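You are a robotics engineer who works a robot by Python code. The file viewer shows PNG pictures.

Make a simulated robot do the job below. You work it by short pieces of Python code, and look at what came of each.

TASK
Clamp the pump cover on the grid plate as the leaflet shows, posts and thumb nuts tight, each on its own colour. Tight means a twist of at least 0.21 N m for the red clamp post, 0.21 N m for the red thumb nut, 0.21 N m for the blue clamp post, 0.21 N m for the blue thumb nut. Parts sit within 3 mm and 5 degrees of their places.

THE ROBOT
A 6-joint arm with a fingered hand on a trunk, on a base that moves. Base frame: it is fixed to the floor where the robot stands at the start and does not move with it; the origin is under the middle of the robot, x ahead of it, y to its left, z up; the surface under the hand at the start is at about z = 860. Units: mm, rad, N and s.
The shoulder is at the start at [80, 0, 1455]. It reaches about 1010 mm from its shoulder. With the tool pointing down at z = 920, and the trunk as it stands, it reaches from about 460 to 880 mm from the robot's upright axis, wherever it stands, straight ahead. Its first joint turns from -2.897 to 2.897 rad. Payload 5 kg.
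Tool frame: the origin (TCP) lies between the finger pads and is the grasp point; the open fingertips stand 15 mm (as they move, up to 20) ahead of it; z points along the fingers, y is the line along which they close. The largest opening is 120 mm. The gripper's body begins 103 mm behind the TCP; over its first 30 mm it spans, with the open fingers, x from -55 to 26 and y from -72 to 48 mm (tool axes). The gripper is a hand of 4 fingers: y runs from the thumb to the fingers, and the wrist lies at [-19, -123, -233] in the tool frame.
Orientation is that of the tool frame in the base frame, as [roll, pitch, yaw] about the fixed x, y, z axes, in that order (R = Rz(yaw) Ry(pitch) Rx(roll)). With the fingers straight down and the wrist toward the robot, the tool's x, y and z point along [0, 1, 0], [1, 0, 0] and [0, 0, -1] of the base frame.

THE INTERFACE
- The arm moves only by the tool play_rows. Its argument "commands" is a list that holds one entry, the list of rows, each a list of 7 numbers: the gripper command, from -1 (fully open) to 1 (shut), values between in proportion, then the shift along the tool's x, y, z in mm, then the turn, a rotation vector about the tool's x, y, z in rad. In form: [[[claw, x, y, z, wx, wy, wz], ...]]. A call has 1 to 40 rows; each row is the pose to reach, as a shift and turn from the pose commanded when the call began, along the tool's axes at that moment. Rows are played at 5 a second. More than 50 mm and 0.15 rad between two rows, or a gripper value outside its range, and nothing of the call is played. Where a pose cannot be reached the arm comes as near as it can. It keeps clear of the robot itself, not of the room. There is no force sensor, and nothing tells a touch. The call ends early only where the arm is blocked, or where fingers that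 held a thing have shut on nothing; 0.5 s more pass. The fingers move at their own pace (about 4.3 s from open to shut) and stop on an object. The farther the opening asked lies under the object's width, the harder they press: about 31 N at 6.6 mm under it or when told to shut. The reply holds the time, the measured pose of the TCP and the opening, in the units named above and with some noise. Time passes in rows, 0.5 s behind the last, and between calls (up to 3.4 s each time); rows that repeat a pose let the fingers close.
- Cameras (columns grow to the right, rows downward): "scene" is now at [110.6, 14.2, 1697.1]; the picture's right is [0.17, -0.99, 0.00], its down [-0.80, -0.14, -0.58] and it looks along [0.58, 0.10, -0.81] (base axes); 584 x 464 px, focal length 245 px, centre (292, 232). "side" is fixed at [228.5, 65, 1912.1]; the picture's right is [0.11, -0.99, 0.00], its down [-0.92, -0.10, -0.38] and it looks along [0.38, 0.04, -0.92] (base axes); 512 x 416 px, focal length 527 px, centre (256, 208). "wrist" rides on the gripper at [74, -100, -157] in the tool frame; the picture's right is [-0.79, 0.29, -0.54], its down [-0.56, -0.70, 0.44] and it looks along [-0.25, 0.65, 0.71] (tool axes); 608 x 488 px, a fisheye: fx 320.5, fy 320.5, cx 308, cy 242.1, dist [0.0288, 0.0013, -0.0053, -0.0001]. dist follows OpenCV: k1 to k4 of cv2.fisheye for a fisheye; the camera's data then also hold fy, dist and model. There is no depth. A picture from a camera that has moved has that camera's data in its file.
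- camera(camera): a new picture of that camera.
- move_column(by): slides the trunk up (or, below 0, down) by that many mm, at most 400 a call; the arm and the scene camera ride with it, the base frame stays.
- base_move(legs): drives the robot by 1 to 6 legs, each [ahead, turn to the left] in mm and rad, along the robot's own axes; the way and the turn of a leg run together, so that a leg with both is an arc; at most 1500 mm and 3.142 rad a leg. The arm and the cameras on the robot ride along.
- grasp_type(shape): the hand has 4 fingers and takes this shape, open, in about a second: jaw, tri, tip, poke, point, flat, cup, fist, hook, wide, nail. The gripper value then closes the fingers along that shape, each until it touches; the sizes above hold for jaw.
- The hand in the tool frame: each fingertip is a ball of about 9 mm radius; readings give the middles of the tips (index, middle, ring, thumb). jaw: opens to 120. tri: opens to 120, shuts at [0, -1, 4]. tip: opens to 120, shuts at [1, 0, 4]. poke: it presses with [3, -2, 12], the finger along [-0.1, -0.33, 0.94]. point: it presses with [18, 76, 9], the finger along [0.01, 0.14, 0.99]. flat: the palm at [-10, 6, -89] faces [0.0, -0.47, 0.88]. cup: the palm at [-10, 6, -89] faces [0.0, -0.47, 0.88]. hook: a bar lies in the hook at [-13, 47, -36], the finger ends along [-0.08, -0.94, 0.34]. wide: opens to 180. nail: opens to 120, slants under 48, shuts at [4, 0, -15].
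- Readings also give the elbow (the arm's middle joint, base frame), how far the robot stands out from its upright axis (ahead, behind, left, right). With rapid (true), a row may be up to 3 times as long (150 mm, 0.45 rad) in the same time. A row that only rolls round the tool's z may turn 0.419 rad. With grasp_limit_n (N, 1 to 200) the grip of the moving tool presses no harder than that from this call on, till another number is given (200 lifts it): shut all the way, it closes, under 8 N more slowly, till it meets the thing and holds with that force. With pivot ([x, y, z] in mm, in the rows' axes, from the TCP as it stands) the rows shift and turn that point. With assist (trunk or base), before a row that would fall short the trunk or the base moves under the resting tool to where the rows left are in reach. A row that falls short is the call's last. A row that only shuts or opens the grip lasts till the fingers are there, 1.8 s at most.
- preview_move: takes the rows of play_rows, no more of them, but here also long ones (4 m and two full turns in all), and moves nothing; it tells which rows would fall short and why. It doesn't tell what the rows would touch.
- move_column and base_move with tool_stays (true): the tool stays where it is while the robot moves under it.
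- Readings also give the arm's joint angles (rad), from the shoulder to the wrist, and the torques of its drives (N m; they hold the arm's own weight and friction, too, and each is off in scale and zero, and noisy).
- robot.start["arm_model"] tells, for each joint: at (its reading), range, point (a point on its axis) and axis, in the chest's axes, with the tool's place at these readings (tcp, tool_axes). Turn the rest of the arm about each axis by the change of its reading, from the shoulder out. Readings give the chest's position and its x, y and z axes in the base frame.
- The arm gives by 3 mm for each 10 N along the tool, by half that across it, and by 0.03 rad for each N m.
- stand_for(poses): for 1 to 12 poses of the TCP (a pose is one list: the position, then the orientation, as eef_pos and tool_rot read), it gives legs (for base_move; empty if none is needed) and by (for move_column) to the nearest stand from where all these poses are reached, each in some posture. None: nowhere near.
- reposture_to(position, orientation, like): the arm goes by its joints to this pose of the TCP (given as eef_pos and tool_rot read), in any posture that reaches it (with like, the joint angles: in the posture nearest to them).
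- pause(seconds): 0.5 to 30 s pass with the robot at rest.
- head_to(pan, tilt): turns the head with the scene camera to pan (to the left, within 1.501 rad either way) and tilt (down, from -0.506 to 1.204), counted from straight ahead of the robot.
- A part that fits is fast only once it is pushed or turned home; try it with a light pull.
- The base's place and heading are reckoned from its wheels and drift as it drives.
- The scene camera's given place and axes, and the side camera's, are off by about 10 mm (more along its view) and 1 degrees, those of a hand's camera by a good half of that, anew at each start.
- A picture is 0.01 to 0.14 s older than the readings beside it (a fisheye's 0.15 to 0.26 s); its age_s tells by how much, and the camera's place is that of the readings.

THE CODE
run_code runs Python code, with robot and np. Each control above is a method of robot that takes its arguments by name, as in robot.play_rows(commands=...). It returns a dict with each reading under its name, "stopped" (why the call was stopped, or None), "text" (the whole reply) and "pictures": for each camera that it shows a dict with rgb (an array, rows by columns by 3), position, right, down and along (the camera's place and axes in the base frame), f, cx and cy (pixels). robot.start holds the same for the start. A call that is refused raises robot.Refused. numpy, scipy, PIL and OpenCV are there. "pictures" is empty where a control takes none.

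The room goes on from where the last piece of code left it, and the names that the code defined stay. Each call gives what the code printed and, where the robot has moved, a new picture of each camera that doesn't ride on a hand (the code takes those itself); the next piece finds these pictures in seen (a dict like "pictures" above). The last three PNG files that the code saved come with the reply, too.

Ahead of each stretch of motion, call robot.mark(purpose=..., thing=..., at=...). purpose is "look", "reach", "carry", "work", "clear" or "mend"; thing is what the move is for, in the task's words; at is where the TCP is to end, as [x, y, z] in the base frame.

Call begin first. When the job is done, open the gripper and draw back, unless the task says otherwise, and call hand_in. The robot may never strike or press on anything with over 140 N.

Request:
begin()

```text
The code runs in /workdir/runs/start0.
t: 0.0
eef_pos: [652.9, 291.3, 1140.4]
tool_rot: [3.141, 0.0, 1.572]
finger_gap: 119.5
shape: jaw
fingertips: [[8.0, 68.0, 4.4], [-14.8, 68.9, 5.0], [-36.2, 69.2, -0.1], [0.3, -68.6, 2.2]]
joint angles: [-0.543, 0.623, 0.0, 1.784, -0.326, -1.82, 0.367]
joint torques: [-0.52, 18.23, 0.81, 9.88, -0.01, 1.68, -0.08]
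elbow: [310.6, 136.6, 1144.7]
trunk travel left (down, up): [-734.0, 106.0]
robot x, y, heading: [3.5, -1.6, -0.001]
stands out: [745.0, 296.0, 382.0, 338.0]
chest position: [-0.6, -0.9, 1455.1]
chest axes: [[1.0, 0.0, -0.0001], [0.0, 1.0, -0.0001], [0.0001, 0.0001, 1.0]]
head pan, tilt: [0.173, 0.946]
at 0 s; pictures: scene, side
```

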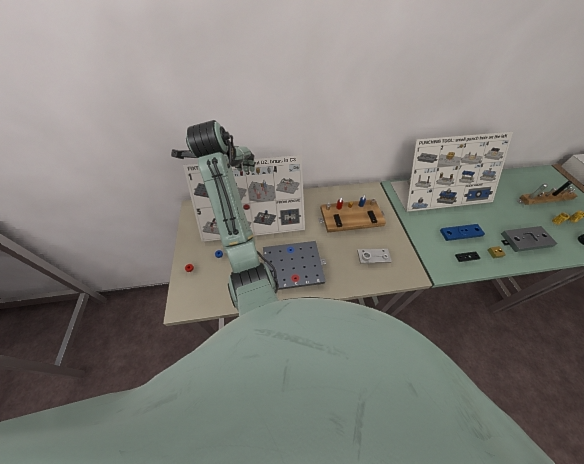

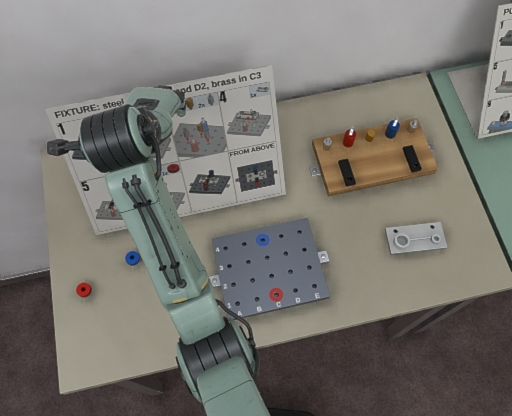

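```python
import numpy as np, cv2, json
from PIL import Image
print(robot.start.keys())
print(robot.start['text'])
print(robot.start['arm_model'])
pics={}
for c in ['scene','side','wrist']:
    r=robot.camera(camera=c)
    p=r['pictures'][c]
    pics[c]=p
    print(c,{k:v for k,v in p.items() if k!='rgb'})
    im=Image.fromarray(p['rgb']); im.resize((im.width*2,im.height*2),Image.LANCZOS).save(f'{c}0.png')
```

```text
dict_keys(['stopped', 'text', 't', 'eef_pos', 'tool_rot', 'finger_gap', 'shape', 'fingertips', 'joint angles', 'joint torques', 'elbow', 'trunk travel left (down, up)', 'robot x, y, heading', 'stands out', 'chest position', 'chest axes', 'head pan, tilt', 'pictures', 'arm_model'])
t: 0.0
eef_pos: [652.9, 291.3, 1140.4]
tool_rot: [3.141, 0.0, 1.572]
finger_gap: 119.5
shape: jaw
fingertips: [[8.0, 68.0, 4.4], [-14.8, 68.9, 5.0], [-36.2, 69.2, -0.1], [0.3, -68.6, 2.2]]
joint angles: [-0.543, 0.623, 0.0, 1.784, -0.326, -1.82, 0.367]
joint torques: [-0.52, 18.23, 0.81, 9.88, -0.01, 1.68, -0.08]
elbow: [310.6, 136.6, 1144.7]
trunk travel left (down, up): [-734.0, 106.0]
robot x, y, heading: [3.5, -1.6, -0.001]
stands out: [745.0, 296.0, 382.0, 338.0]
chest position: [-0.6, -0.9, 1455.1]
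chest axes: [[1.0, 0.0, -0.0001], [0.0, 1.0, -0.0001], [0.0001, 0.0001, 1.0]]
head pan, tilt: [0.173, 0.946]
{'at': [-0.54367, 0.62238, 0.0, 1.78425, -0.32673, -1.82055, 0.36617], 'range': [[-2.86234, 2.86234], [-1.15192, 2.16421], [0.0, 0.0], [0.03491, 2.56563], [-2.86234, 2.86234], [-2.00713, 2.00713], [-3.00197, 3.00197]], 'point': [[79.9, -0.2, 105.1], [79.9, -0.1, 0.1], [140.8, 36.7, -99.2], [309.9, 138.9, -308.1], [396.9, 191.5, -253.4], [529.5, 271.6, -81.9], [571.6, 271.7, -137.8]], 'axis': [[0.0001, 0.0001, -1.0], [0.5173, -0.8558, 0.0], [0.0, 0.0, 0.0], [0.5173, -0.8558, 0.0], [0.5738, 0.3468, 0.7419], [0.2862, -0.9337, 0.2151], [0.6018, 0.0004, -0.7987]], 'slides': [False, False, False, False, False, False, False], 'tcp': [652.4, 291.2, -314.9], 'tool_axes': [[-0.0003, 1.0, 0.0003], [1.0, 0.0003, 0.0], [0.0, 0.0003, -1.0]]}
scene {'position': array([ 110.6,   14.2, 1697.1]), 'right': array([ 1.716e-01, -9.852e-01,  1.000e-04]), 'down': array([-0.7995, -0.1393, -0.5843]), 'along': array([ 0.5757,  0.1002, -0.8115]), 'f': 245.2, 'cx': 292.0, 'cy': 232.0, 'age_s': 0.031}
side {'position': array([ 228.5,   65. , 1912.1]), 'right': array([ 0.1059, -0.9944,  0.    ]), 'down': array([-0.9182, -0.0978, -0.3838]), 'along': array([ 0.3817,  0.0407, -0.9234]), 'f': 526.6, 'cx': 256.0, 'cy': 208.0, 'age_s': 0.031}
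wrist {'position': array([ 552.5,  363.8, 1298.1]), 'right': array([ 0.2888, -0.7895,  0.5416]), 'down': array([-0.6995, -0.5602, -0.4437]), 'along': array([ 0.6538, -0.2506, -0.7139]), 'f': 320.5, 'cx': 308.0, 'cy': 242.1, 'fy': 320.5, 'dist': array([ 0.0288,  0.0013, -0.0053, -0.0001]), 'model': 'fisheye', 'age_s': 0.188}
at 0 s; pictures: scene0.png, side0.png, wrist0.png
```

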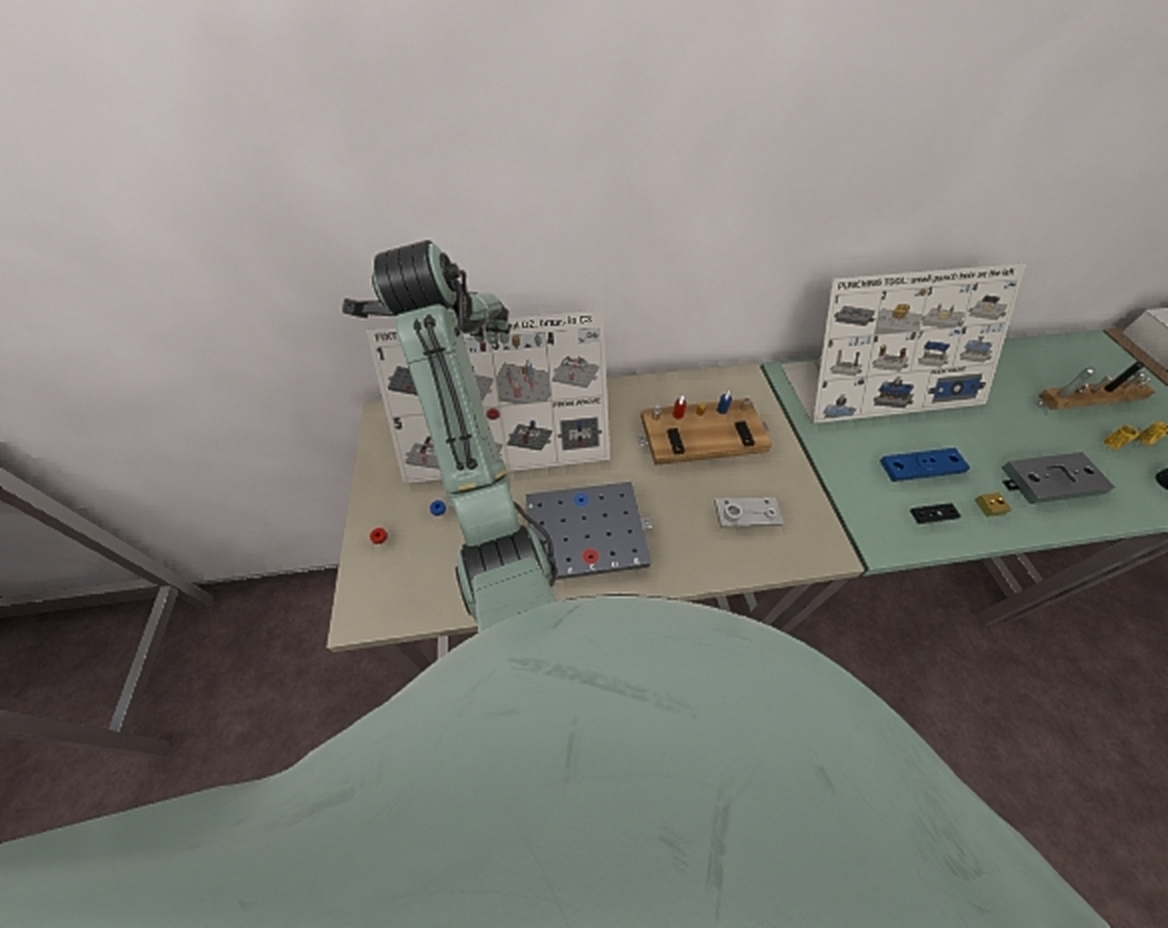

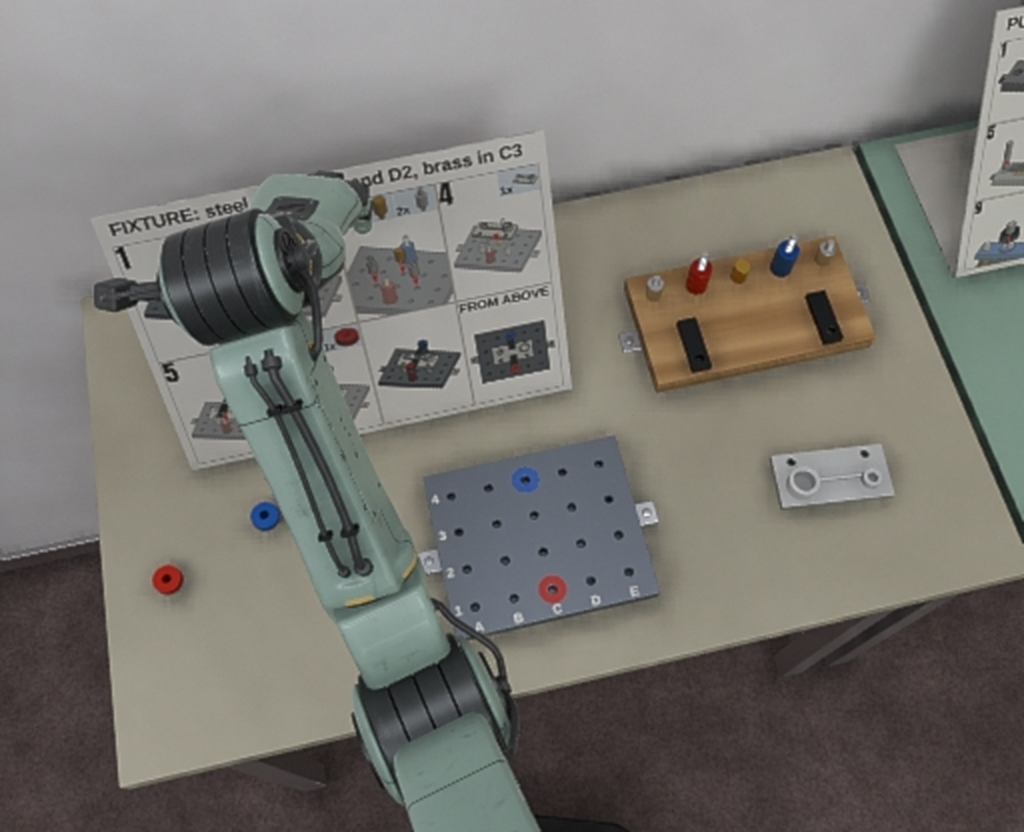

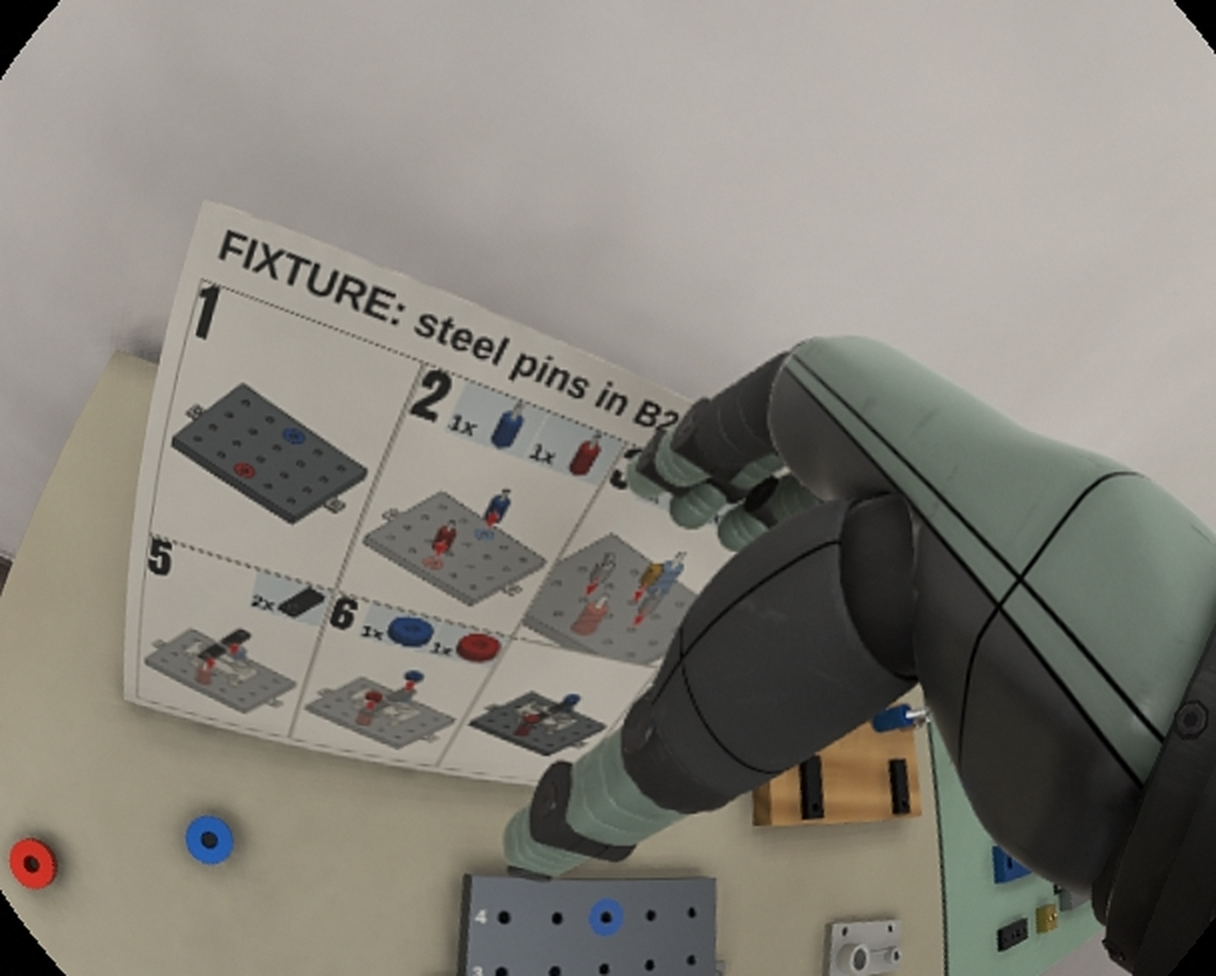

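```python
from scipy.spatial.transform import Rotation as Rot
def grab(c,n=6):
    acc=None
    for i in range(n):
        r=robot.camera(camera=c); p=r['pictures'][c]
        acc=p['rgb'].astype(np.float32) if acc is None else acc+p['rgb']
    p=dict(p); p['rgb']=acc/n
    p['read']={k:v for k,v in r.items() if k not in('pictures','text')}
    return p
def crop(p,x0,y0,x1,y1,s,name,grid=0,gamma=1.0,pts=None):
    a=p['rgb'] if isinstance(p,dict) else p
    a=np.clip(a[y0:y1,x0:x1].astype(np.float32),0,255)
    a=cv2.resize(a,None,fx=s,fy=s,interpolation=cv2.INTER_CUBIC)
    a=(255*(np.clip(a,0,255)/255)**gamma).astype(np.uint8).copy()
    if grid:
        for x in range((x0//grid+1)*grid,x1,grid):
            X=int((x-x0+0.5)*s); cv2.line(a,(X,0),(X,8),(255,255,0),1); cv2.putText(a,str(x),(X-12,20),0,0.4,(255,255,0),1)
        for y in range((y0//grid+1)*grid,y1,grid):
            Y=int((y-y0+0.5)*s); cv2.line(a,(0,Y),(8,Y),(255,255,0),1); cv2.putText(a,str(y),(10,Y+4),0,0.4,(255,255,0),1)
    if pts is not None:
        for q in pts:
            X=int((q[0]-x0+0.5)*s);Y=int((q[1]-y0+0.5)*s)
            cv2.drawMarker(a,(X,Y),(0,255,0),cv2.MARKER_CROSS,7,1)
    if name: Image.fromarray(a).save(name)
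    return a
S0=grab('side',10); C0=grab('scene',10); W0=grab('wrist',10)
print(S0['read'])
crop(S0,160,60,300,220,7,'a.png',10)
crop(S0,300,105,460,265,7,'b.png',10)
crop(W0,55,150,360,400,4,'c.png',20)
```

```text
{'stopped': None, 'taken': ''}
at 0 s; pictures: a.png, b.png, c.png
```

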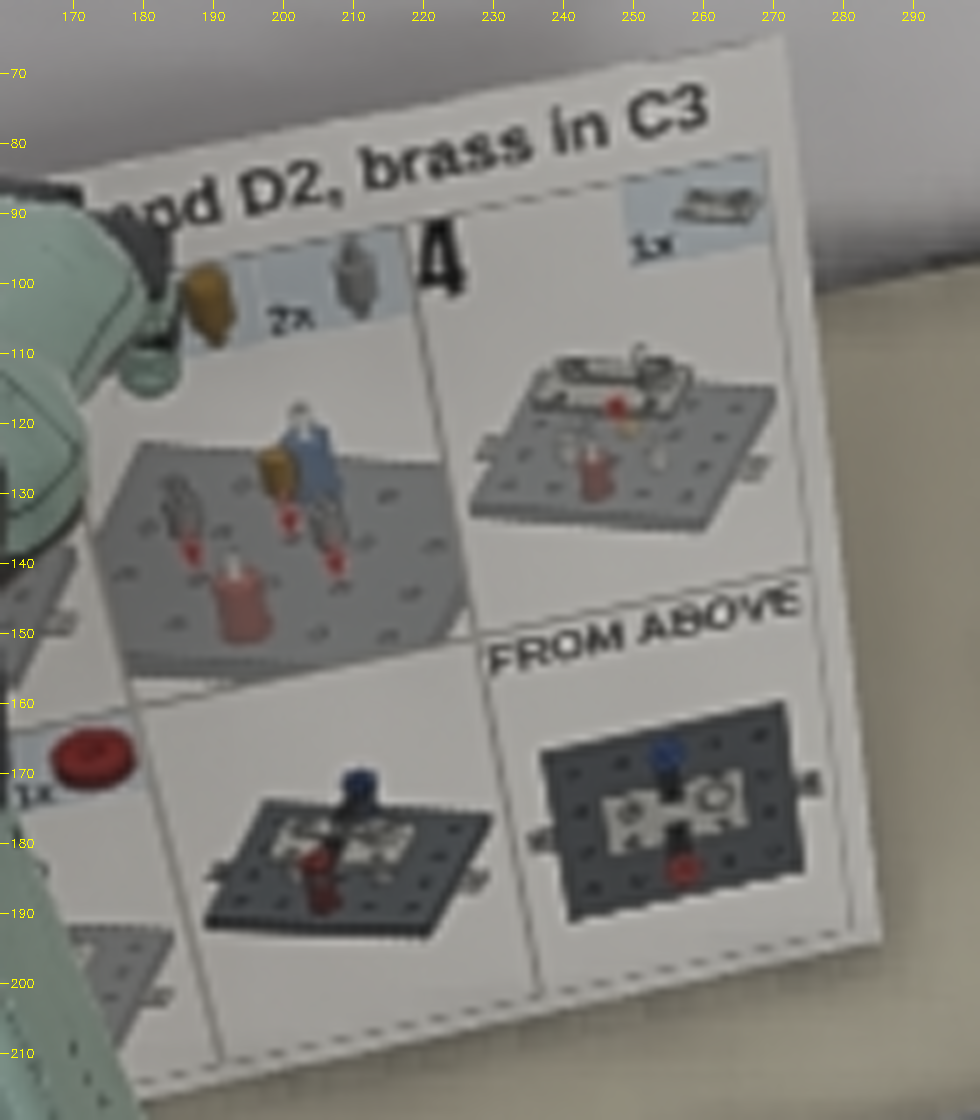

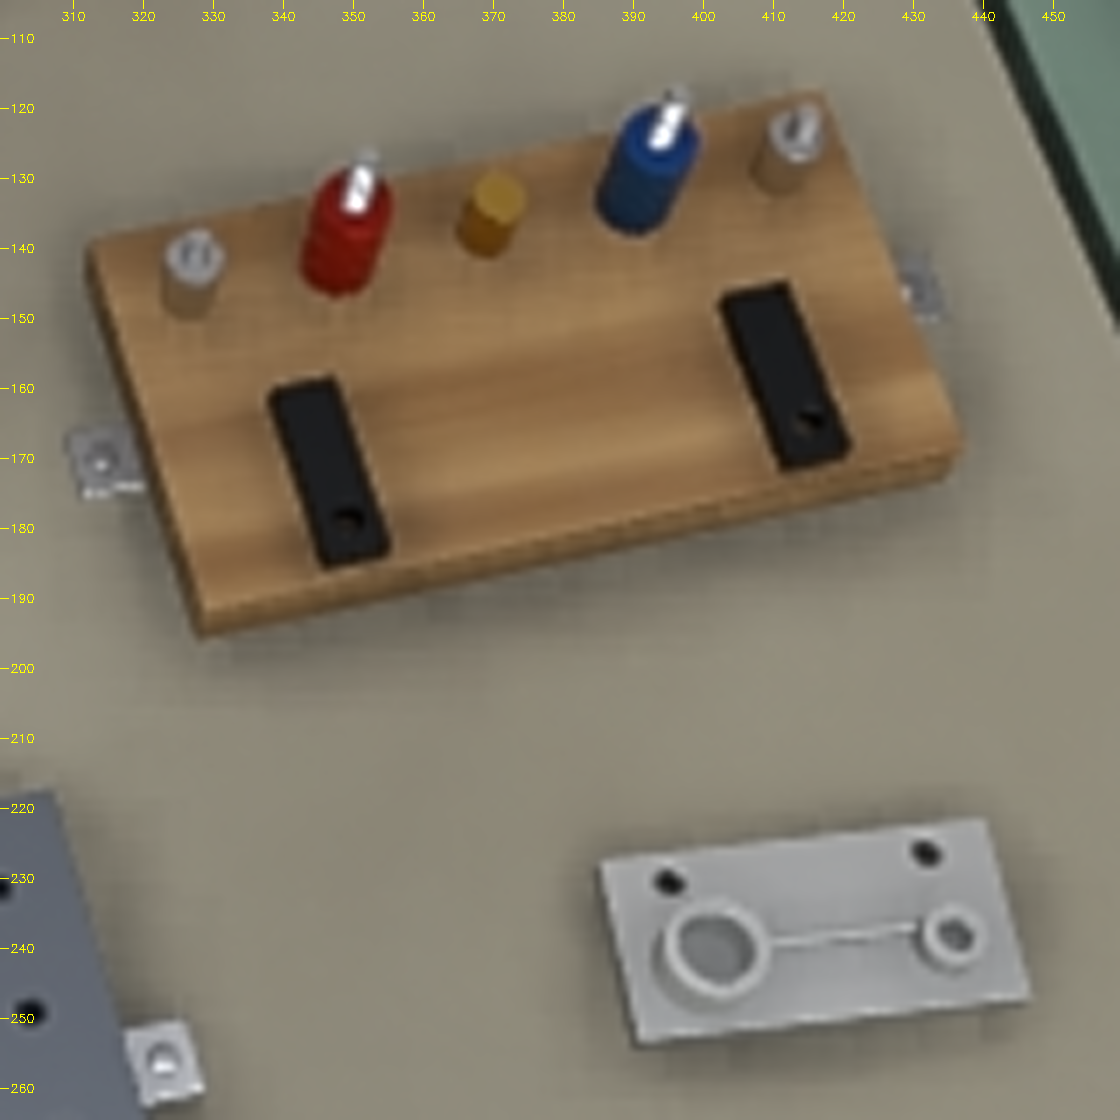

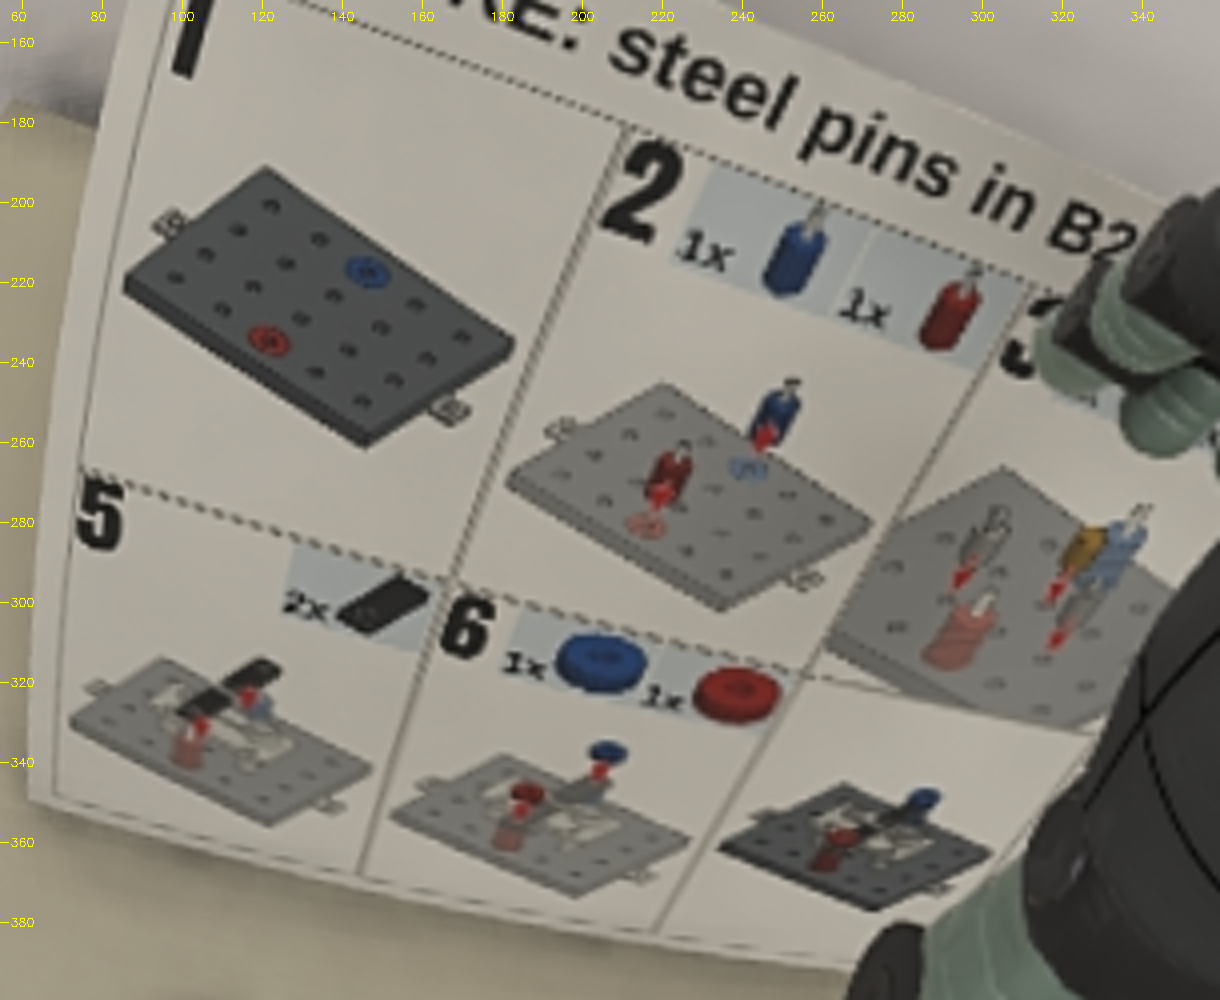

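```python
def camR(p): 
    M=np.array([p['right'],p['down'],p['along']]).T
    u,s,vt=np.linalg.svd(M); return u@vt
def ray_cam(p,uv):
    x=(uv[0]-p['cx'])/p['f']; y=(uv[1]-p['cy'])/p.get('fy',p['f'])
    if p.get('model')=='fisheye':
        td=np.hypot(x,y); th=td; k=p['dist']
        for i in range(20):
            th=td/(1+k[0]*th**2+k[1]*th**4+k[2]*th**6+k[3]*th**8)
        s=np.sin(th)/max(td,1e-9); return np.array([x*s,y*s,np.cos(th)])
    v=np.array([x,y,1.]); return v/np.linalg.norm(v)
def ray(p,uv): return camR(p)@ray_cam(p,uv)
def proj_cam(p,c):
    c=np.atleast_2d(c)
    if p.get('model')=='fisheye':
        r=np.hypot(c[:,0],c[:,1]); th=np.arctan2(r,c[:,2]); k=p['dist']
        td=th*(1+k[0]*th**2+k[1]*th**4+k[2]*th**6+k[3]*th**8); s=td/np.maximum(r,1e-9)
        return np.c_[p['cx']+p['f']*c[:,0]*s,p['cy']+p['f']*c[:,1]*s]
    return np.c_[p['cx']+p['f']*c[:,0]/c[:,2],p['cy']+p['f']*c[:,1]/c[:,2]]
def proj(p,X): return proj_cam(p,(np.atleast_2d(X)-p['position'])@camR(p))
def onz(p,uv,z):
    d=ray(p,uv); t=(z-p['position'][2])/d[2]; return p['position']+t*d
def tri(obs):
    A=np.zeros((3,3));b=np.zeros(3)
    for p,uv in obs:
        d=ray(p,uv); M=np.eye(3)-np.outer(d,d); A+=M; b+=M@p['position']
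    X=np.linalg.solve(A,b)
    return X,[np.round(proj(p,X)[0]-uv,1) for p,uv in obs]
np.set_printoptions(precision=2,suppress=True,linewidth=160)
crop(S0,200,205,340,325,8,'a.png',10)
crop(C0,250,185,400,300,8,'b.png',10)
crop(W0,220,340,480,488,5,'c.png',10)
for n,uv,z in [('A4',(225.5,248),875),('E4',(299,231.5),875),('A1',(237.5,303.5),875),('E1',(314,286),875),('red',(84,289),870),('blue',(132,257.5),870),('cover',(416,238),870),('rpost',(347.5,142),880),('bpost',(390,134),880)]:
    print(n,onz(S0,uv,z))
```

```text
A4 [561.43 163.9  875.  ]
E4 [613.71  15.5  875.  ]
A1 [449.32 125.44 875.  ]
E1 [500.76 -23.17 875.  ]
red [446.84 436.7  870.  ]
blue [522.21 353.5  870.  ]
cover [ 627.08 -229.38  870.  ]
rpost [835.94 -76.32 880.  ]
bpost [ 866.72 -170.77  880.  ]
at 0 s; pictures: a.png, b.png, c.png
```

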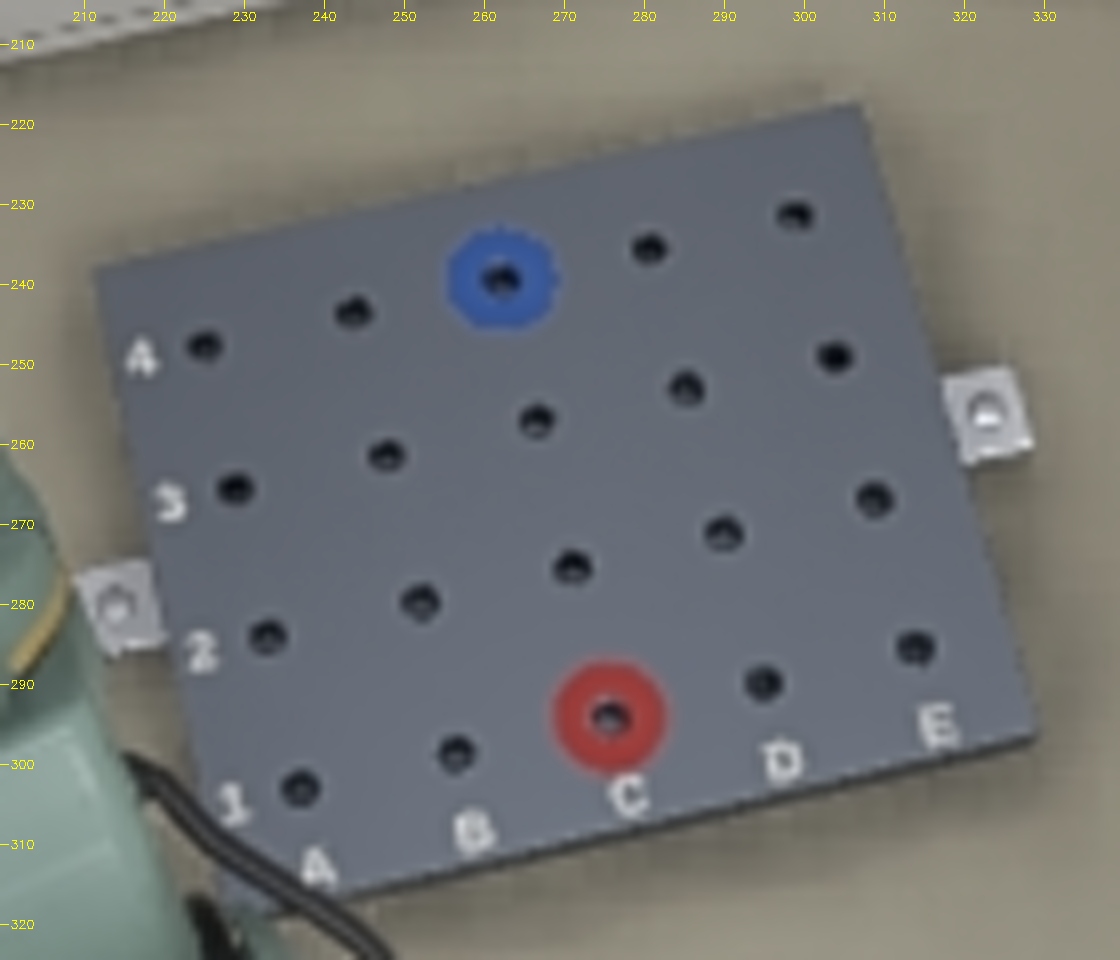

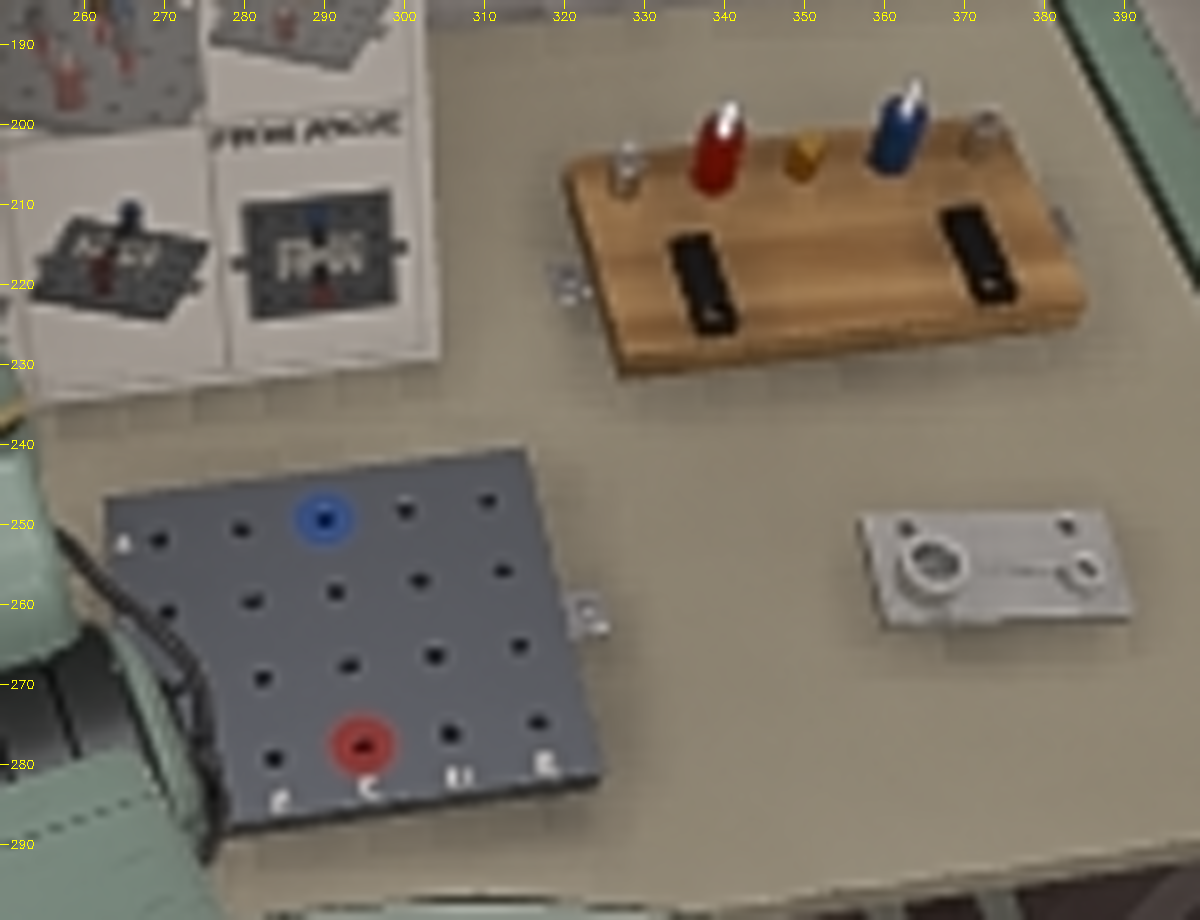

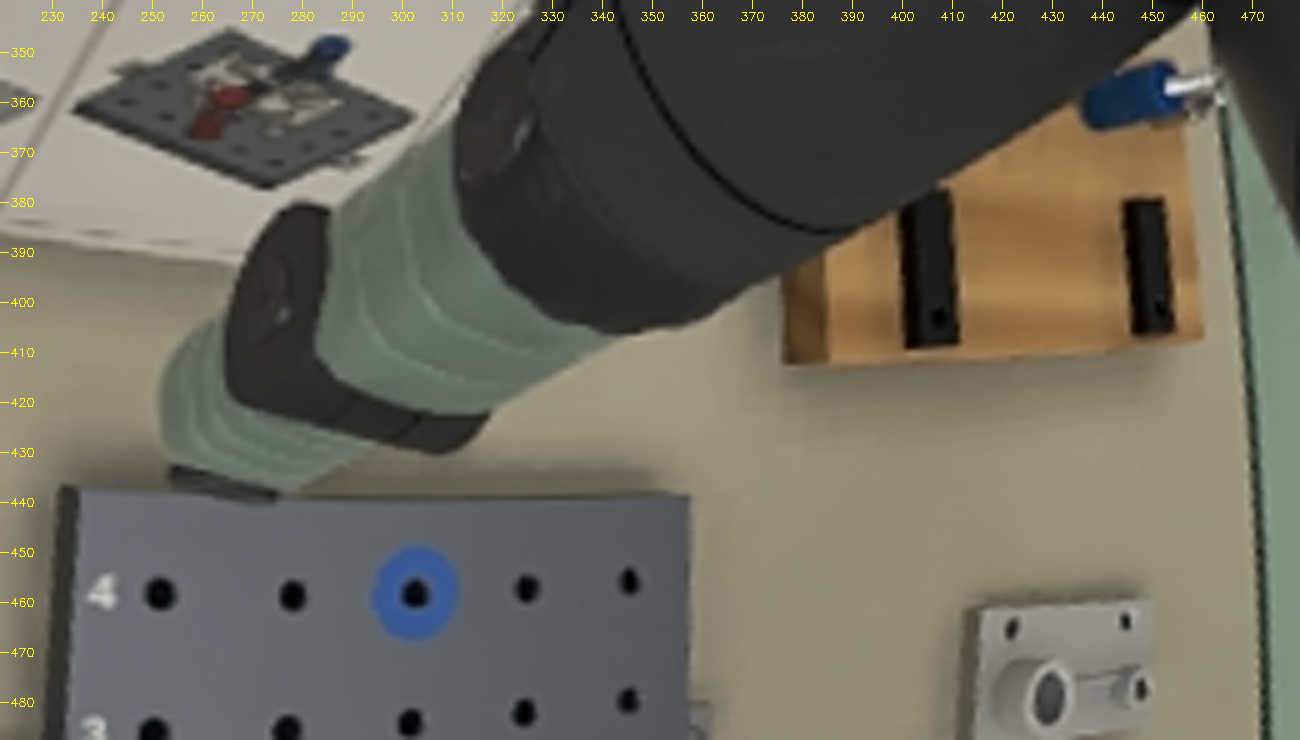

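```python
AM=robot.start['arm_model']
q_at=np.array(AM['at']); RNG=np.array(AM['range']); PT=np.array(AM['point']); AX=np.array(AM['axis'])
JI=[0,1,3,4,5,6]
T0=np.eye(4); T0[:3,:3]=np.array(AM['tool_axes']).T; T0[:3,3]=AM['tcp']
u,s,vt=np.linalg.svd(T0[:3,:3]); T0[:3,:3]=u@vt
def rv(a): return cv2.Rodrigues(np.asarray(a,float))[0]
def lg(R): return Rot.from_matrix(R).as_rotvec()
def fk(q,chest=(-0.6,-0.9,1455.1),full=False):
    R=np.eye(3); t=np.array(chest,float); P=[];A=[]
    for j in JI:
        a=AX[j]/np.linalg.norm(AX[j]); P.append(R@PT[j]+t); A.append(R@a)
        Rj=rv(a*(q[j]-q_at[j])); t=t+R@(PT[j]-Rj@PT[j]); R=R@Rj
    p=R@T0[:3,3]+t; Rt=R@T0[:3,:3]
    if full: 
        J=np.array([np.r_[np.cross(a,p-pp),a] for a,pp in zip(A,P)]).T
        return p,Rt,J,np.array(P),np.array(A)
    return p,Rt
def ik(p,R,q0,chest=(-0.6,-0.9,1455.1),it=60):
    q=np.array(q0,float)
    W=np.array([1,1,1,300,300,300.])
    for i in range(it):
        pp,RR,J,_,_=fk(q,chest,True)
        e=np.r_[p-pp,lg(R@RR.T)]*W
        if np.linalg.norm(e)<0.05: return q,True
        Jw=J*W[:,None]
        dq=np.linalg.solve(Jw.T@Jw+25*np.eye(6),Jw.T@e)
        m=np.abs(dq).max()
        if m>0.3: dq*=0.3/m
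        q[JI]+=dq; q=np.clip(q,RNG[:,0],RNG[:,1])
    return q,False
R_DOWN=np.array([[0,1,0],[1,0,0],[0,0,-1.]])
def Rz(a): return rv([0,0,a])
def Rdown(deg): return Rz(np.radians(deg))@R_DOWN   # heading of tool y (thumb->fingers), ccw from base x
def yawrange(p,chest):
    a0=np.degrees(np.arctan2(p[1]-chest[1],p[0]-80-chest[0]))
    qs=q_at.copy(); qs[0]=-np.radians(a0); qs[4]=0; qs[6]=0
    q0,ok=ik(np.array(p,float),Rdown(a0),qs,chest,150)
    if not ok: return None
    out=[]
    for sg in(-1,1):
        q=q0.copy(); a=a0
        while abs(a-a0)<260:
            q2,ok=ik(np.array(p,float),Rdown(a+5*sg),q,chest)
            if not ok or np.abs(q2-q).max()>0.6: break
            q=q2;a+=5*sg
        out.append(round(a))
    return out,np.round(q0,2)
places={'C1':(475,51,900),'C4':(588,90,900),'rpost':(836,-76,905),'bpost':(867,-171,905),'pin2':(880,-215,895),'cover':(627,-229,875),'rnut':(447,437,875),'bnut':(522,353,875),'strap1':(765,-70,895),'strap2':(812,-215,895)}
for cz in (1500,1455,1400,1350,1300,1250):
    print(cz)
    for n,p in places.items(): print('  ',n,yawrange(p,(-0.6,-0.9,cz)))
```

```text
1500
   C1 ([-88, 107], array([-0.06, -0.25,  0.  ,  2.04,  0.05, -1.15, -0.07]))
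   C4 ([-110, 180], array([-0.13,  0.04,  0.  ,  1.76,  0.03, -1.15, -0.05]))
   rpost ([-46, 14], array([ 0.13,  0.76,  0.  ,  0.64,  0.03, -0.76, -0.04]))
   bpost None
   pin2 None
   cover ([-138, 72], array([ 0.44,  0.23,  0.  ,  1.45,  0.03, -1.03, -0.05]))
   rnut ([-75, 155], array([-0.83,  0.17,  0.  ,  1.52,  0.03, -1.05, -0.05]))
   bnut ([-91, 149], array([-0.63,  0.16,  0.  ,  1.54,  0.03, -1.05, -0.05]))
   strap1 ([-81, 49], array([ 0.13,  0.49,  0.  ,  1.1 ,  0.03, -0.95, -0.04]))
   strap2 ([-46, -1], array([ 0.31,  0.8 ,  0.  ,  0.54,  0.03, -0.69, -0.05]))
1455
   C1 ([-78, 97], array([-0.06, -0.23,  0.  ,  2.16,  0.04, -1.29, -0.07]))
   C4 ([-90, 120], array([-0.13,  0.06,  0.  ,  1.87,  0.03, -1.28, -0.05]))
   rpost ([-61, 29], array([ 0.13,  0.72,  0.  ,  0.86,  0.02, -0.93, -0.04]))
   bpost None
   pin2 None
   cover ([-153, 87], array([ 0.44,  0.23,  0.  ,  1.57,  0.03, -1.16, -0.04]))
   rnut ([-90, 175], array([-0.83,  0.18,  0.  ,  1.64,  0.03, -1.18, -0.05]))
   bnut ([-106, 169], array([-0.63,  0.17,  0.  ,  1.66,  0.03, -1.18, -0.05]))
   strap1 ([-91, 59], array([ 0.13,  0.49,  0.  ,  1.24,  0.02, -1.08, -0.04]))
   strap2 ([-66, 14], array([ 0.31,  0.74,  0.  ,  0.79,  0.02, -0.89, -0.04]))
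1400
   C1 ([-63, 82], array([-0.06, -0.18,  0.  ,  2.29,  0.04, -1.46, -0.06]))
   C4 ([-75, 100], array([-0.13,  0.1 ,  0.  ,  1.99,  0.03, -1.44, -0.04]))
   rpost ([-71, 39], array([ 0.13,  0.72,  0.  ,  1.03,  0.02, -1.1 , -0.03]))
   bpost ([-52, 8], array([ 0.24,  0.9 ,  0.  ,  0.66,  0.02, -0.92, -0.04]))
   pin2 None
   cover ([-138, 107], array([ 0.44,  0.26,  0.  ,  1.7 ,  0.03, -1.31, -0.04]))
   rnut ([-55, 200], array([-0.83,  0.21,  0.  ,  1.77,  0.03, -1.33, -0.04]))
   bnut ([-61, 169], array([-0.63,  0.2 ,  0.  ,  1.78,  0.03, -1.33, -0.04]))
   strap1 ([-101, 74], array([ 0.13,  0.5 ,  0.  ,  1.37,  0.02, -1.23, -0.03]))
   strap2 ([-76, 29], array([ 0.31,  0.72,  0.  ,  0.98,  0.02, -1.06, -0.03]))
1350
   C1 ([-53, 67], array([-0.06, -0.11,  0.  ,  2.39,  0.04, -1.63, -0.05]))
   C4 ([-60, 90], array([-0.13,  0.16,  0.  ,  2.07,  0.03, -1.59, -0.04]))
   rpost ([-81, 49], array([ 0.13,  0.74,  0.  ,  1.14,  0.02, -1.23, -0.03]))
   bpost ([-62, 18], array([ 0.24,  0.89,  0.  ,  0.83,  0.02, -1.08, -0.03]))
   pin2 ([-45, 0], array([ 0.29,  1.02,  0.  ,  0.55,  0.02, -0.92, -0.03]))
   cover ([-118, 87], array([ 0.44,  0.3 ,  0.  ,  1.79,  0.02, -1.45, -0.04]))
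   rnut ([-40, 150], array([-0.83,  0.25,  0.  ,  1.86,  0.03, -1.47, -0.04]))
   bnut ([-46, 134], array([-0.63,  0.24,  0.  ,  1.88,  0.03, -1.47, -0.04]))
   strap1 ([-111, 79], array([ 0.13,  0.54,  0.  ,  1.47,  0.02, -1.36, -0.03]))
   strap2 ([-86, 39], array([ 0.31,  0.74,  0.  ,  1.1 ,  0.02, -1.19, -0.03]))
1300
   C1 ([-38, 52], array([-0.06, -0.01,  0.  ,  2.48,  0.04, -1.82, -0.05]))
   C4 ([-50, 75], array([-0.13,  0.23,  0.  ,  2.15,  0.03, -1.74, -0.03]))
   rpost ([-86, 54], array([ 0.13,  0.77,  0.  ,  1.22,  0.02, -1.34, -0.03]))
   bpost ([-67, 28], array([ 0.24,  0.91,  0.  ,  0.94,  0.02, -1.2 , -0.03]))
   pin2 ([-55, 10], array([ 0.29,  1.  ,  0.  ,  0.72,  0.02, -1.08, -0.03]))
   cover ([-103, 67], array([ 0.44,  0.35,  0.  ,  1.87,  0.02, -1.58, -0.03]))
   rnut ([-25, 135], array([-0.83,  0.31,  0.  ,  1.94,  0.03, -1.61, -0.03]))
   bnut ([-36, 119], array([-0.63,  0.3 ,  0.  ,  1.96,  0.03, -1.61, -0.03]))
   strap1 ([-116, 89], array([ 0.13,  0.59,  0.  ,  1.54,  0.02, -1.48, -0.03]))
   strap2 ([-91, 44], array([ 0.31,  0.77,  0.  ,  1.19,  0.02, -1.31, -0.03]))
1250
   C1 None
   C4 ([-30, 55], array([-0.13,  0.33,  0.  ,  2.2 ,  0.03, -1.88, -0.03]))
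   rpost ([-91, 59], array([ 0.13,  0.82,  0.  ,  1.28,  0.02, -1.45, -0.03]))
   bpost ([-72, 33], array([ 0.24,  0.95,  0.  ,  1.01,  0.02, -1.31, -0.03]))
   pin2 ([-65, 15], array([ 0.29,  1.03,  0.  ,  0.82,  0.02, -1.2 , -0.03]))
   cover ([-88, 52], array([ 0.44,  0.42,  0.  ,  1.93,  0.02, -1.71, -0.03]))
   rnut ([-15, 120], array([-0.83,  0.38,  0.  ,  2.  ,  0.03, -1.74, -0.03]))
   bnut ([-21, 109], array([-0.63,  0.37,  0.  ,  2.02,  0.03, -1.75, -0.03]))
   strap1 ([-101, 94], array([ 0.13,  0.64,  0.  ,  1.59,  0.02, -1.59, -0.03]))
   strap2 ([-96, 49], array([ 0.31,  0.82,  0.  ,  1.25,  0.02, -1.42, -0.03]))
at 0 s; pictures: none, as the robot has not moved
```

```python
def blob(p,uv,r=4,dark=True):
    g=p['rgb'].max(2); u,v=uv
    for it in range(3):
        x0,y0=int(round(u)),int(round(v)); R_=int(np.ceil(r))+2
        ys,xs=np.mgrid[y0-R_:y0+R_+1,x0-R_:x0+R_+1]
        if ys.min()<0 or xs.min()<0 or ys.max()>=g.shape[0] or xs.max()>=g.shape[1]: return None
        a=g[ys,xs]; d=np.hypot(xs-u,ys-v)
        bg=np.median(a[(d>r)&(d<r+1.5)]); lo=np.percentile(a[d<=r],8)
        w=np.clip((bg-a)/(max(bg-lo,1))*1.4-0.15,0,1)*(d<=r)
        if w.sum()<1e-3: return None
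        u=(w*xs).sum()/w.sum(); v=(w*ys).sum()/w.sum()
    return np.array([u,v])
pts={
'A4':[(S0,blob(S0,(225,248),3.2)),(C0,blob(C0,(269.4,252),2.2)),(W0,blob(W0,(251.5,458.3),4.5))],
'C4':[(S0,blob(S0,(262.2,239.3),3.2)),(C0,blob(C0,(290,249.5),2.2)),(W0,blob(W0,(302.5,458.3),4.5))],
'E4':[(S0,blob(S0,(299,231.3),3.2)),(C0,blob(C0,(310.4,247.2),2.2)),(W0,blob(W0,(345.3,456),4))],
'cvh1':[(S0,blob(S0,(395.2,230.6),3)),(C0,(362.8,250.5)),(W0,(422,465.2))],
'cvh2':[(S0,blob(S0,(431.9,226.4),3)),(C0,(382.8,250.3)),(W0,(444.7,463.9))],
'rackNL':[(S0,(327.8,191.5)),(C0,(326.5,229)),(W0,(385.5,412))],
'rackNR':[(S0,(438,167.5)),(C0,(385.7,222.3)),(W0,(460,407))],
'rackNLb':[(S0,(327.6,195.7)),(C0,(326.8,232)),(W0,(376.4,412))],
'sh1':[(S0,(349.2,178.8)),(W0,(407.2,402.8))],
'sh2':[(S0,(415.2,164.5)),(W0,(451.5,400.8))],
'bnut':[(S0,blob(S0,(132,257.5),3)),(C0,(218.5,253.2)),(W0,blob(W0,(104,420),6))],
'rnut':[(S0,blob(S0,(84,289),3)),(C0,(189,267.3)),(W0,blob(W0,(15.5,432),6))],
'leafTL':[(S0,(46,108.5)),(C0,(183.5,165)),(W0,(102.5,100))],
'leafBL':[(S0,(96,234)),(C0,(201,241)),(W0,(61.5,349))],
'bposttop':[(S0,(396,118.5)),(C0,(363.7,194.8)),(W0,(463,356))],
}
for n,o in pts.items(): print(n,*tri(o))
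print(onz(S0,(271.5,65),1030),onz(S0,(285.5,194.5),862))
print('edge',onz(S0,(60,393),860),onz(S0,(511,287),860))
for ch in [(40,0,1455),(60,0,1455),(80,0,1455),(80,0,1480),(100,0,1500),(60,0,1430)]:
    print(ch,{n:(yawrange(p,ch) or [None])[0] for n,p in places.items()})
```

```text
A4 [564.98 174.74 890.59] [array([-5.1, -4.3]), array([1.5, 2.4]), array([3.2, 1.6])]
C4 [591.05  99.85 887.8 ] [array([-4.4, -3.9]), array([1.2, 2.5]), array([3.4, 0.5])]
E4 [616.63  24.96 884.79] [array([-4.1, -3.3]), array([1.2, 2.4]), array([ 3. , -0.2])]
cvh1 [ 643.21 -177.32  874.32] [array([-3.6, -3.1]), array([1.1, 2.5]), array([ 2.4, -0.7])]
cvh2 [ 659.54 -254.69  873.44] [array([-3.5, -2.3]), array([1.1, 2.2]), array([ 2.1, -1. ])]
rackNL [709.03 -28.62 894.42] [array([-4., -3.]), array([1.3, 2.2]), array([ 2.4, -0.2])]
rackNR [ 793.04 -267.66  886.79] [array([-2.9, -1.8]), array([1. , 1.8]), array([ 1.7, -1. ])]
rackNLb [711.91 -31.68 868.77] [array([-3.8, -3.3]), array([1.1, 2.3]), array([ 2.6, -0.2])]
sh1 [743.73 -83.04 884.69] [array([ 0.1, -0.5]), array([-0.3,  0.5])]
sh2 [ 792.43 -224.84  886.21] [array([ 0. , -0.3]), array([-0.1,  0.3])]
bnut [525.61 359.7  897.2 ] [array([-5.2, -5.3]), array([1.9, 2. ]), array([1. , 4.7])]
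rnut [452.12 443.26 894.55] [array([-5.1, -5.8]), array([2.8, 2.2]), array([-1.6,  4.7])]
leafTL [ 656.73  449.37 1194.58] [array([-0.8,  2.3]), array([1.2, 1.8]), array([  6.5, -17.2])]
leafBL [564.44 440.33 904.48] [array([-5.6, -5.6]), array([2.5, 1.6]), array([-1.1,  6.2])]
bposttop [ 861.62 -159.37  958.6 ] [array([-2.7, -2. ]), array([0.8, 2.2]), array([ 2.3, -1.5])]
[ 911.35  105.88 1030.  ] [701.09  50.6  862.  ]
edge [248.06 439.24 860.  ] [ 545.11 -423.53  860.  ]
(40, 0, 1455) {'C1': [-72, 93], 'C4': [-79, 111], 'rpost': [-81, 49], 'bpost': [-63, 17], 'pin2': [-46, -6], 'cover': [-179, 116], 'rnut': [-67, 203], 'bnut': [-74, 211], 'strap1': [-111, 79], 'strap2': [-87, 33]}
(60, 0, 1455) {'C1': [-71, 89], 'C4': [-79, 106], 'rpost': [-86, 59], 'bpost': [-73, 27], 'pin2': [-61, 9], 'cover': [-140, 145], 'rnut': [-60, 225], 'bnut': [-67, 173], 'strap1': [-121, 89], 'strap2': [-98, 42]}
(80, 0, 1455) {'C1': [-71, 89], 'C4': [-78, 107], 'rpost': [-96, 69], 'bpost': [-84, 36], 'pin2': [-72, 18], 'cover': [-136, 104], 'rnut': [-53, 192], 'bnut': [-61, 164], 'strap1': [-132, 98], 'strap2': [-103, 52]}
(80, 0, 1480) {'C1': [-76, 94], 'C4': [-83, 112], 'rpost': [-91, 64], 'bpost': [-79, 31], 'pin2': [-67, 13], 'cover': [-151, 144], 'rnut': [-73, 227], 'bnut': [-71, 189], 'strap1': [-122, 93], 'strap2': [-98, 47]}
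(100, 0, 1500) {'C1': [-80, 100], 'C4': [-83, 117], 'rpost': [-97, 63], 'bpost': [-84, 36], 'pin2': [-72, 18], 'cover': [-162, 143], 'rnut': [-106, 229], 'bnut': [-79, 211], 'strap1': [-127, 98], 'strap2': [-104, 46]}
(60, 0, 1430) {'C1': [-66, 84], 'C4': [-74, 101], 'rpost': [-96, 64], 'bpost': [-78, 37], 'pin2': [-66, 19], 'cover': [-130, 100], 'rnut': [-50, 175], 'bnut': [-57, 153], 'strap1': [-126, 94], 'strap2': [-103, 47]}
at 0 s; pictures: none, as the robot has not moved
```

```python
CMD={'p':np.array(robot.start['eef_pos'],float),'R':R_DOWN.copy(),'g':-1.0}
def mkrow(p,R,g):
    return [float(g)]+list(map(float,CMD['R'].T@(np.asarray(p,float)-CMD['p'])))+list(map(float,lg(CMD['R'].T@R)))
def prev(poses):
    r=robot.preview_move(commands=[[mkrow(p,Rdown(a) if np.isscalar(a) else a,CMD['g']) for p,a in poses]])
    return r['text']
for n,p,angs in [('rpost',(836,-76,915),[10,19,30]),('bpost',(862,-168,915),[-15,0,10,19]),('pin2',(878,-213,900),[-15,0,10]),
   ('C1+',(475,55,905),[0,40,60,80,90,100]),('C1-',(475,55,905),[0,-40,-60,-70,-80,-90]),
   ('C1+ near',(415,55,905),[0,40,60,80,90,100]),('C1- near',(415,55,905),[0,-40,-60,-70,-80,-90]),
   ('C1+ nearlow',(395,55,860),[0,40,60,80,90,100]),('C1- nearlow',(395,55,860),[0,-40,-60,-70,-80,-90])]:
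    print(n,prev([(p,a) for a in angs]),'\n')
```

```text
rpost every row is in reach
fingertips at the last pose, as now bent (base frame): [[891.0, -35.0, 910.0], [902.0, -53.0, 909.0], [913.0, -73.0, 914.0], [776.0, -110.0, 912.0]] 

bpost would fall short: row 3, 4 (row 3: the arm is stretched; short by 2.0 mm and 0.122 rad; the last pose is in reach with the trunk moved by -100.0 mm; with assist the robot looks for a place from which the rows are in reach)
fingertips at the last pose, as now bent (base frame): [[923.0, -138.0, 910.0], [932.0, -159.0, 909.0], [939.0, -179.0, 914.0], [796.0, -190.0, 912.0]] 

pin2 would fall short: row 1, 2, 3 (row 1: the arm is stretched; short by 33.0 mm and 0.017 rad; the last pose is in reach with the trunk moved by -150.0 mm; with assist the robot looks for a place from which the rows are in reach)
fingertips at the last pose, as now bent (base frame): [[943.0, -193.0, 895.0], [948.0, -215.0, 894.0], [952.0, -236.0, 899.0], [810.0, -225.0, 897.0]] 

C1+ every row is in reach
fingertips at the last pose, as now bent (base frame): [[455.0, 121.0, 900.0], [476.0, 125.0, 899.0], [498.0, 129.0, 904.0], [487.0, -13.0, 902.0]] 

C1- would fall short: row 6 (row 6: joint 5 at its end (1 is at the shoulder); short by 3.0 mm and 0.192 rad; the last pose is in reach with the trunk moved by 50.0 mm; with assist the robot looks for a place from which the rows are in reach)
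fingertips at the last pose, as now bent (base frame): [[483.0, -13.0, 900.0], [461.0, -14.0, 899.0], [439.0, -14.0, 904.0], [475.0, 124.0, 902.0]] 

C1+ near would fall short: row 1, 2, 3, 4, 5, 6 (row 1: the arm would meet the robot's body; short by 47.0 mm and 0.0 rad; the last pose is in reach with the trunk moved by 50.0 mm; with assist the robot looks for a place from which the rows are in reach)
fingertips at the last pose, as now bent (base frame): [[395.0, 121.0, 900.0], [416.0, 125.0, 899.0], [438.0, 129.0, 904.0], [427.0, -13.0, 902.0]] 

C1- near would fall short: row 1, 2, 3, 4, 5, 6 (row 1: the arm would meet the robot's body; short by 47.0 mm and 0.0 rad; the last pose is in reach with the trunk moved by 100.0 mm; with assist the robot looks for a place from which the rows are in reach)
fingertips at the last pose, as now bent (base frame): [[423.0, -13.0, 900.0], [401.0, -14.0, 899.0], [379.0, -14.0, 904.0], [415.0, 124.0, 902.0]] 

C1+ nearlow would fall short: row 1, 2, 3, 4, 5, 6 (row 1: the arm would meet the robot's body; short by 85.0 mm and 0.0 rad; another posture of the arm reaches the last pose; with assist the robot looks for a place from which the rows are in reach)
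fingertips at the last pose, as now bent (base frame): [[375.0, 121.0, 855.0], [396.0, 125.0, 854.0], [418.0, 129.0, 859.0], [407.0, -13.0, 857.0]] 

C1- nearlow would fall short: row 1, 2, 3, 4, 5, 6 (row 1: the arm would meet the robot's body; short by 85.0 mm and 0.0 rad; the last pose is in reach with the trunk moved by 50.0 mm; with assist the robot looks for a place from which the rows are in reach)
fingertips at the last pose, as now bent (base frame): [[403.0, -13.0, 855.0], [381.0, -14.0, 854.0], [359.0, -14.0, 859.0], [395.0, 124.0, 857.0]]
at 0 s; pictures: scene, side
```

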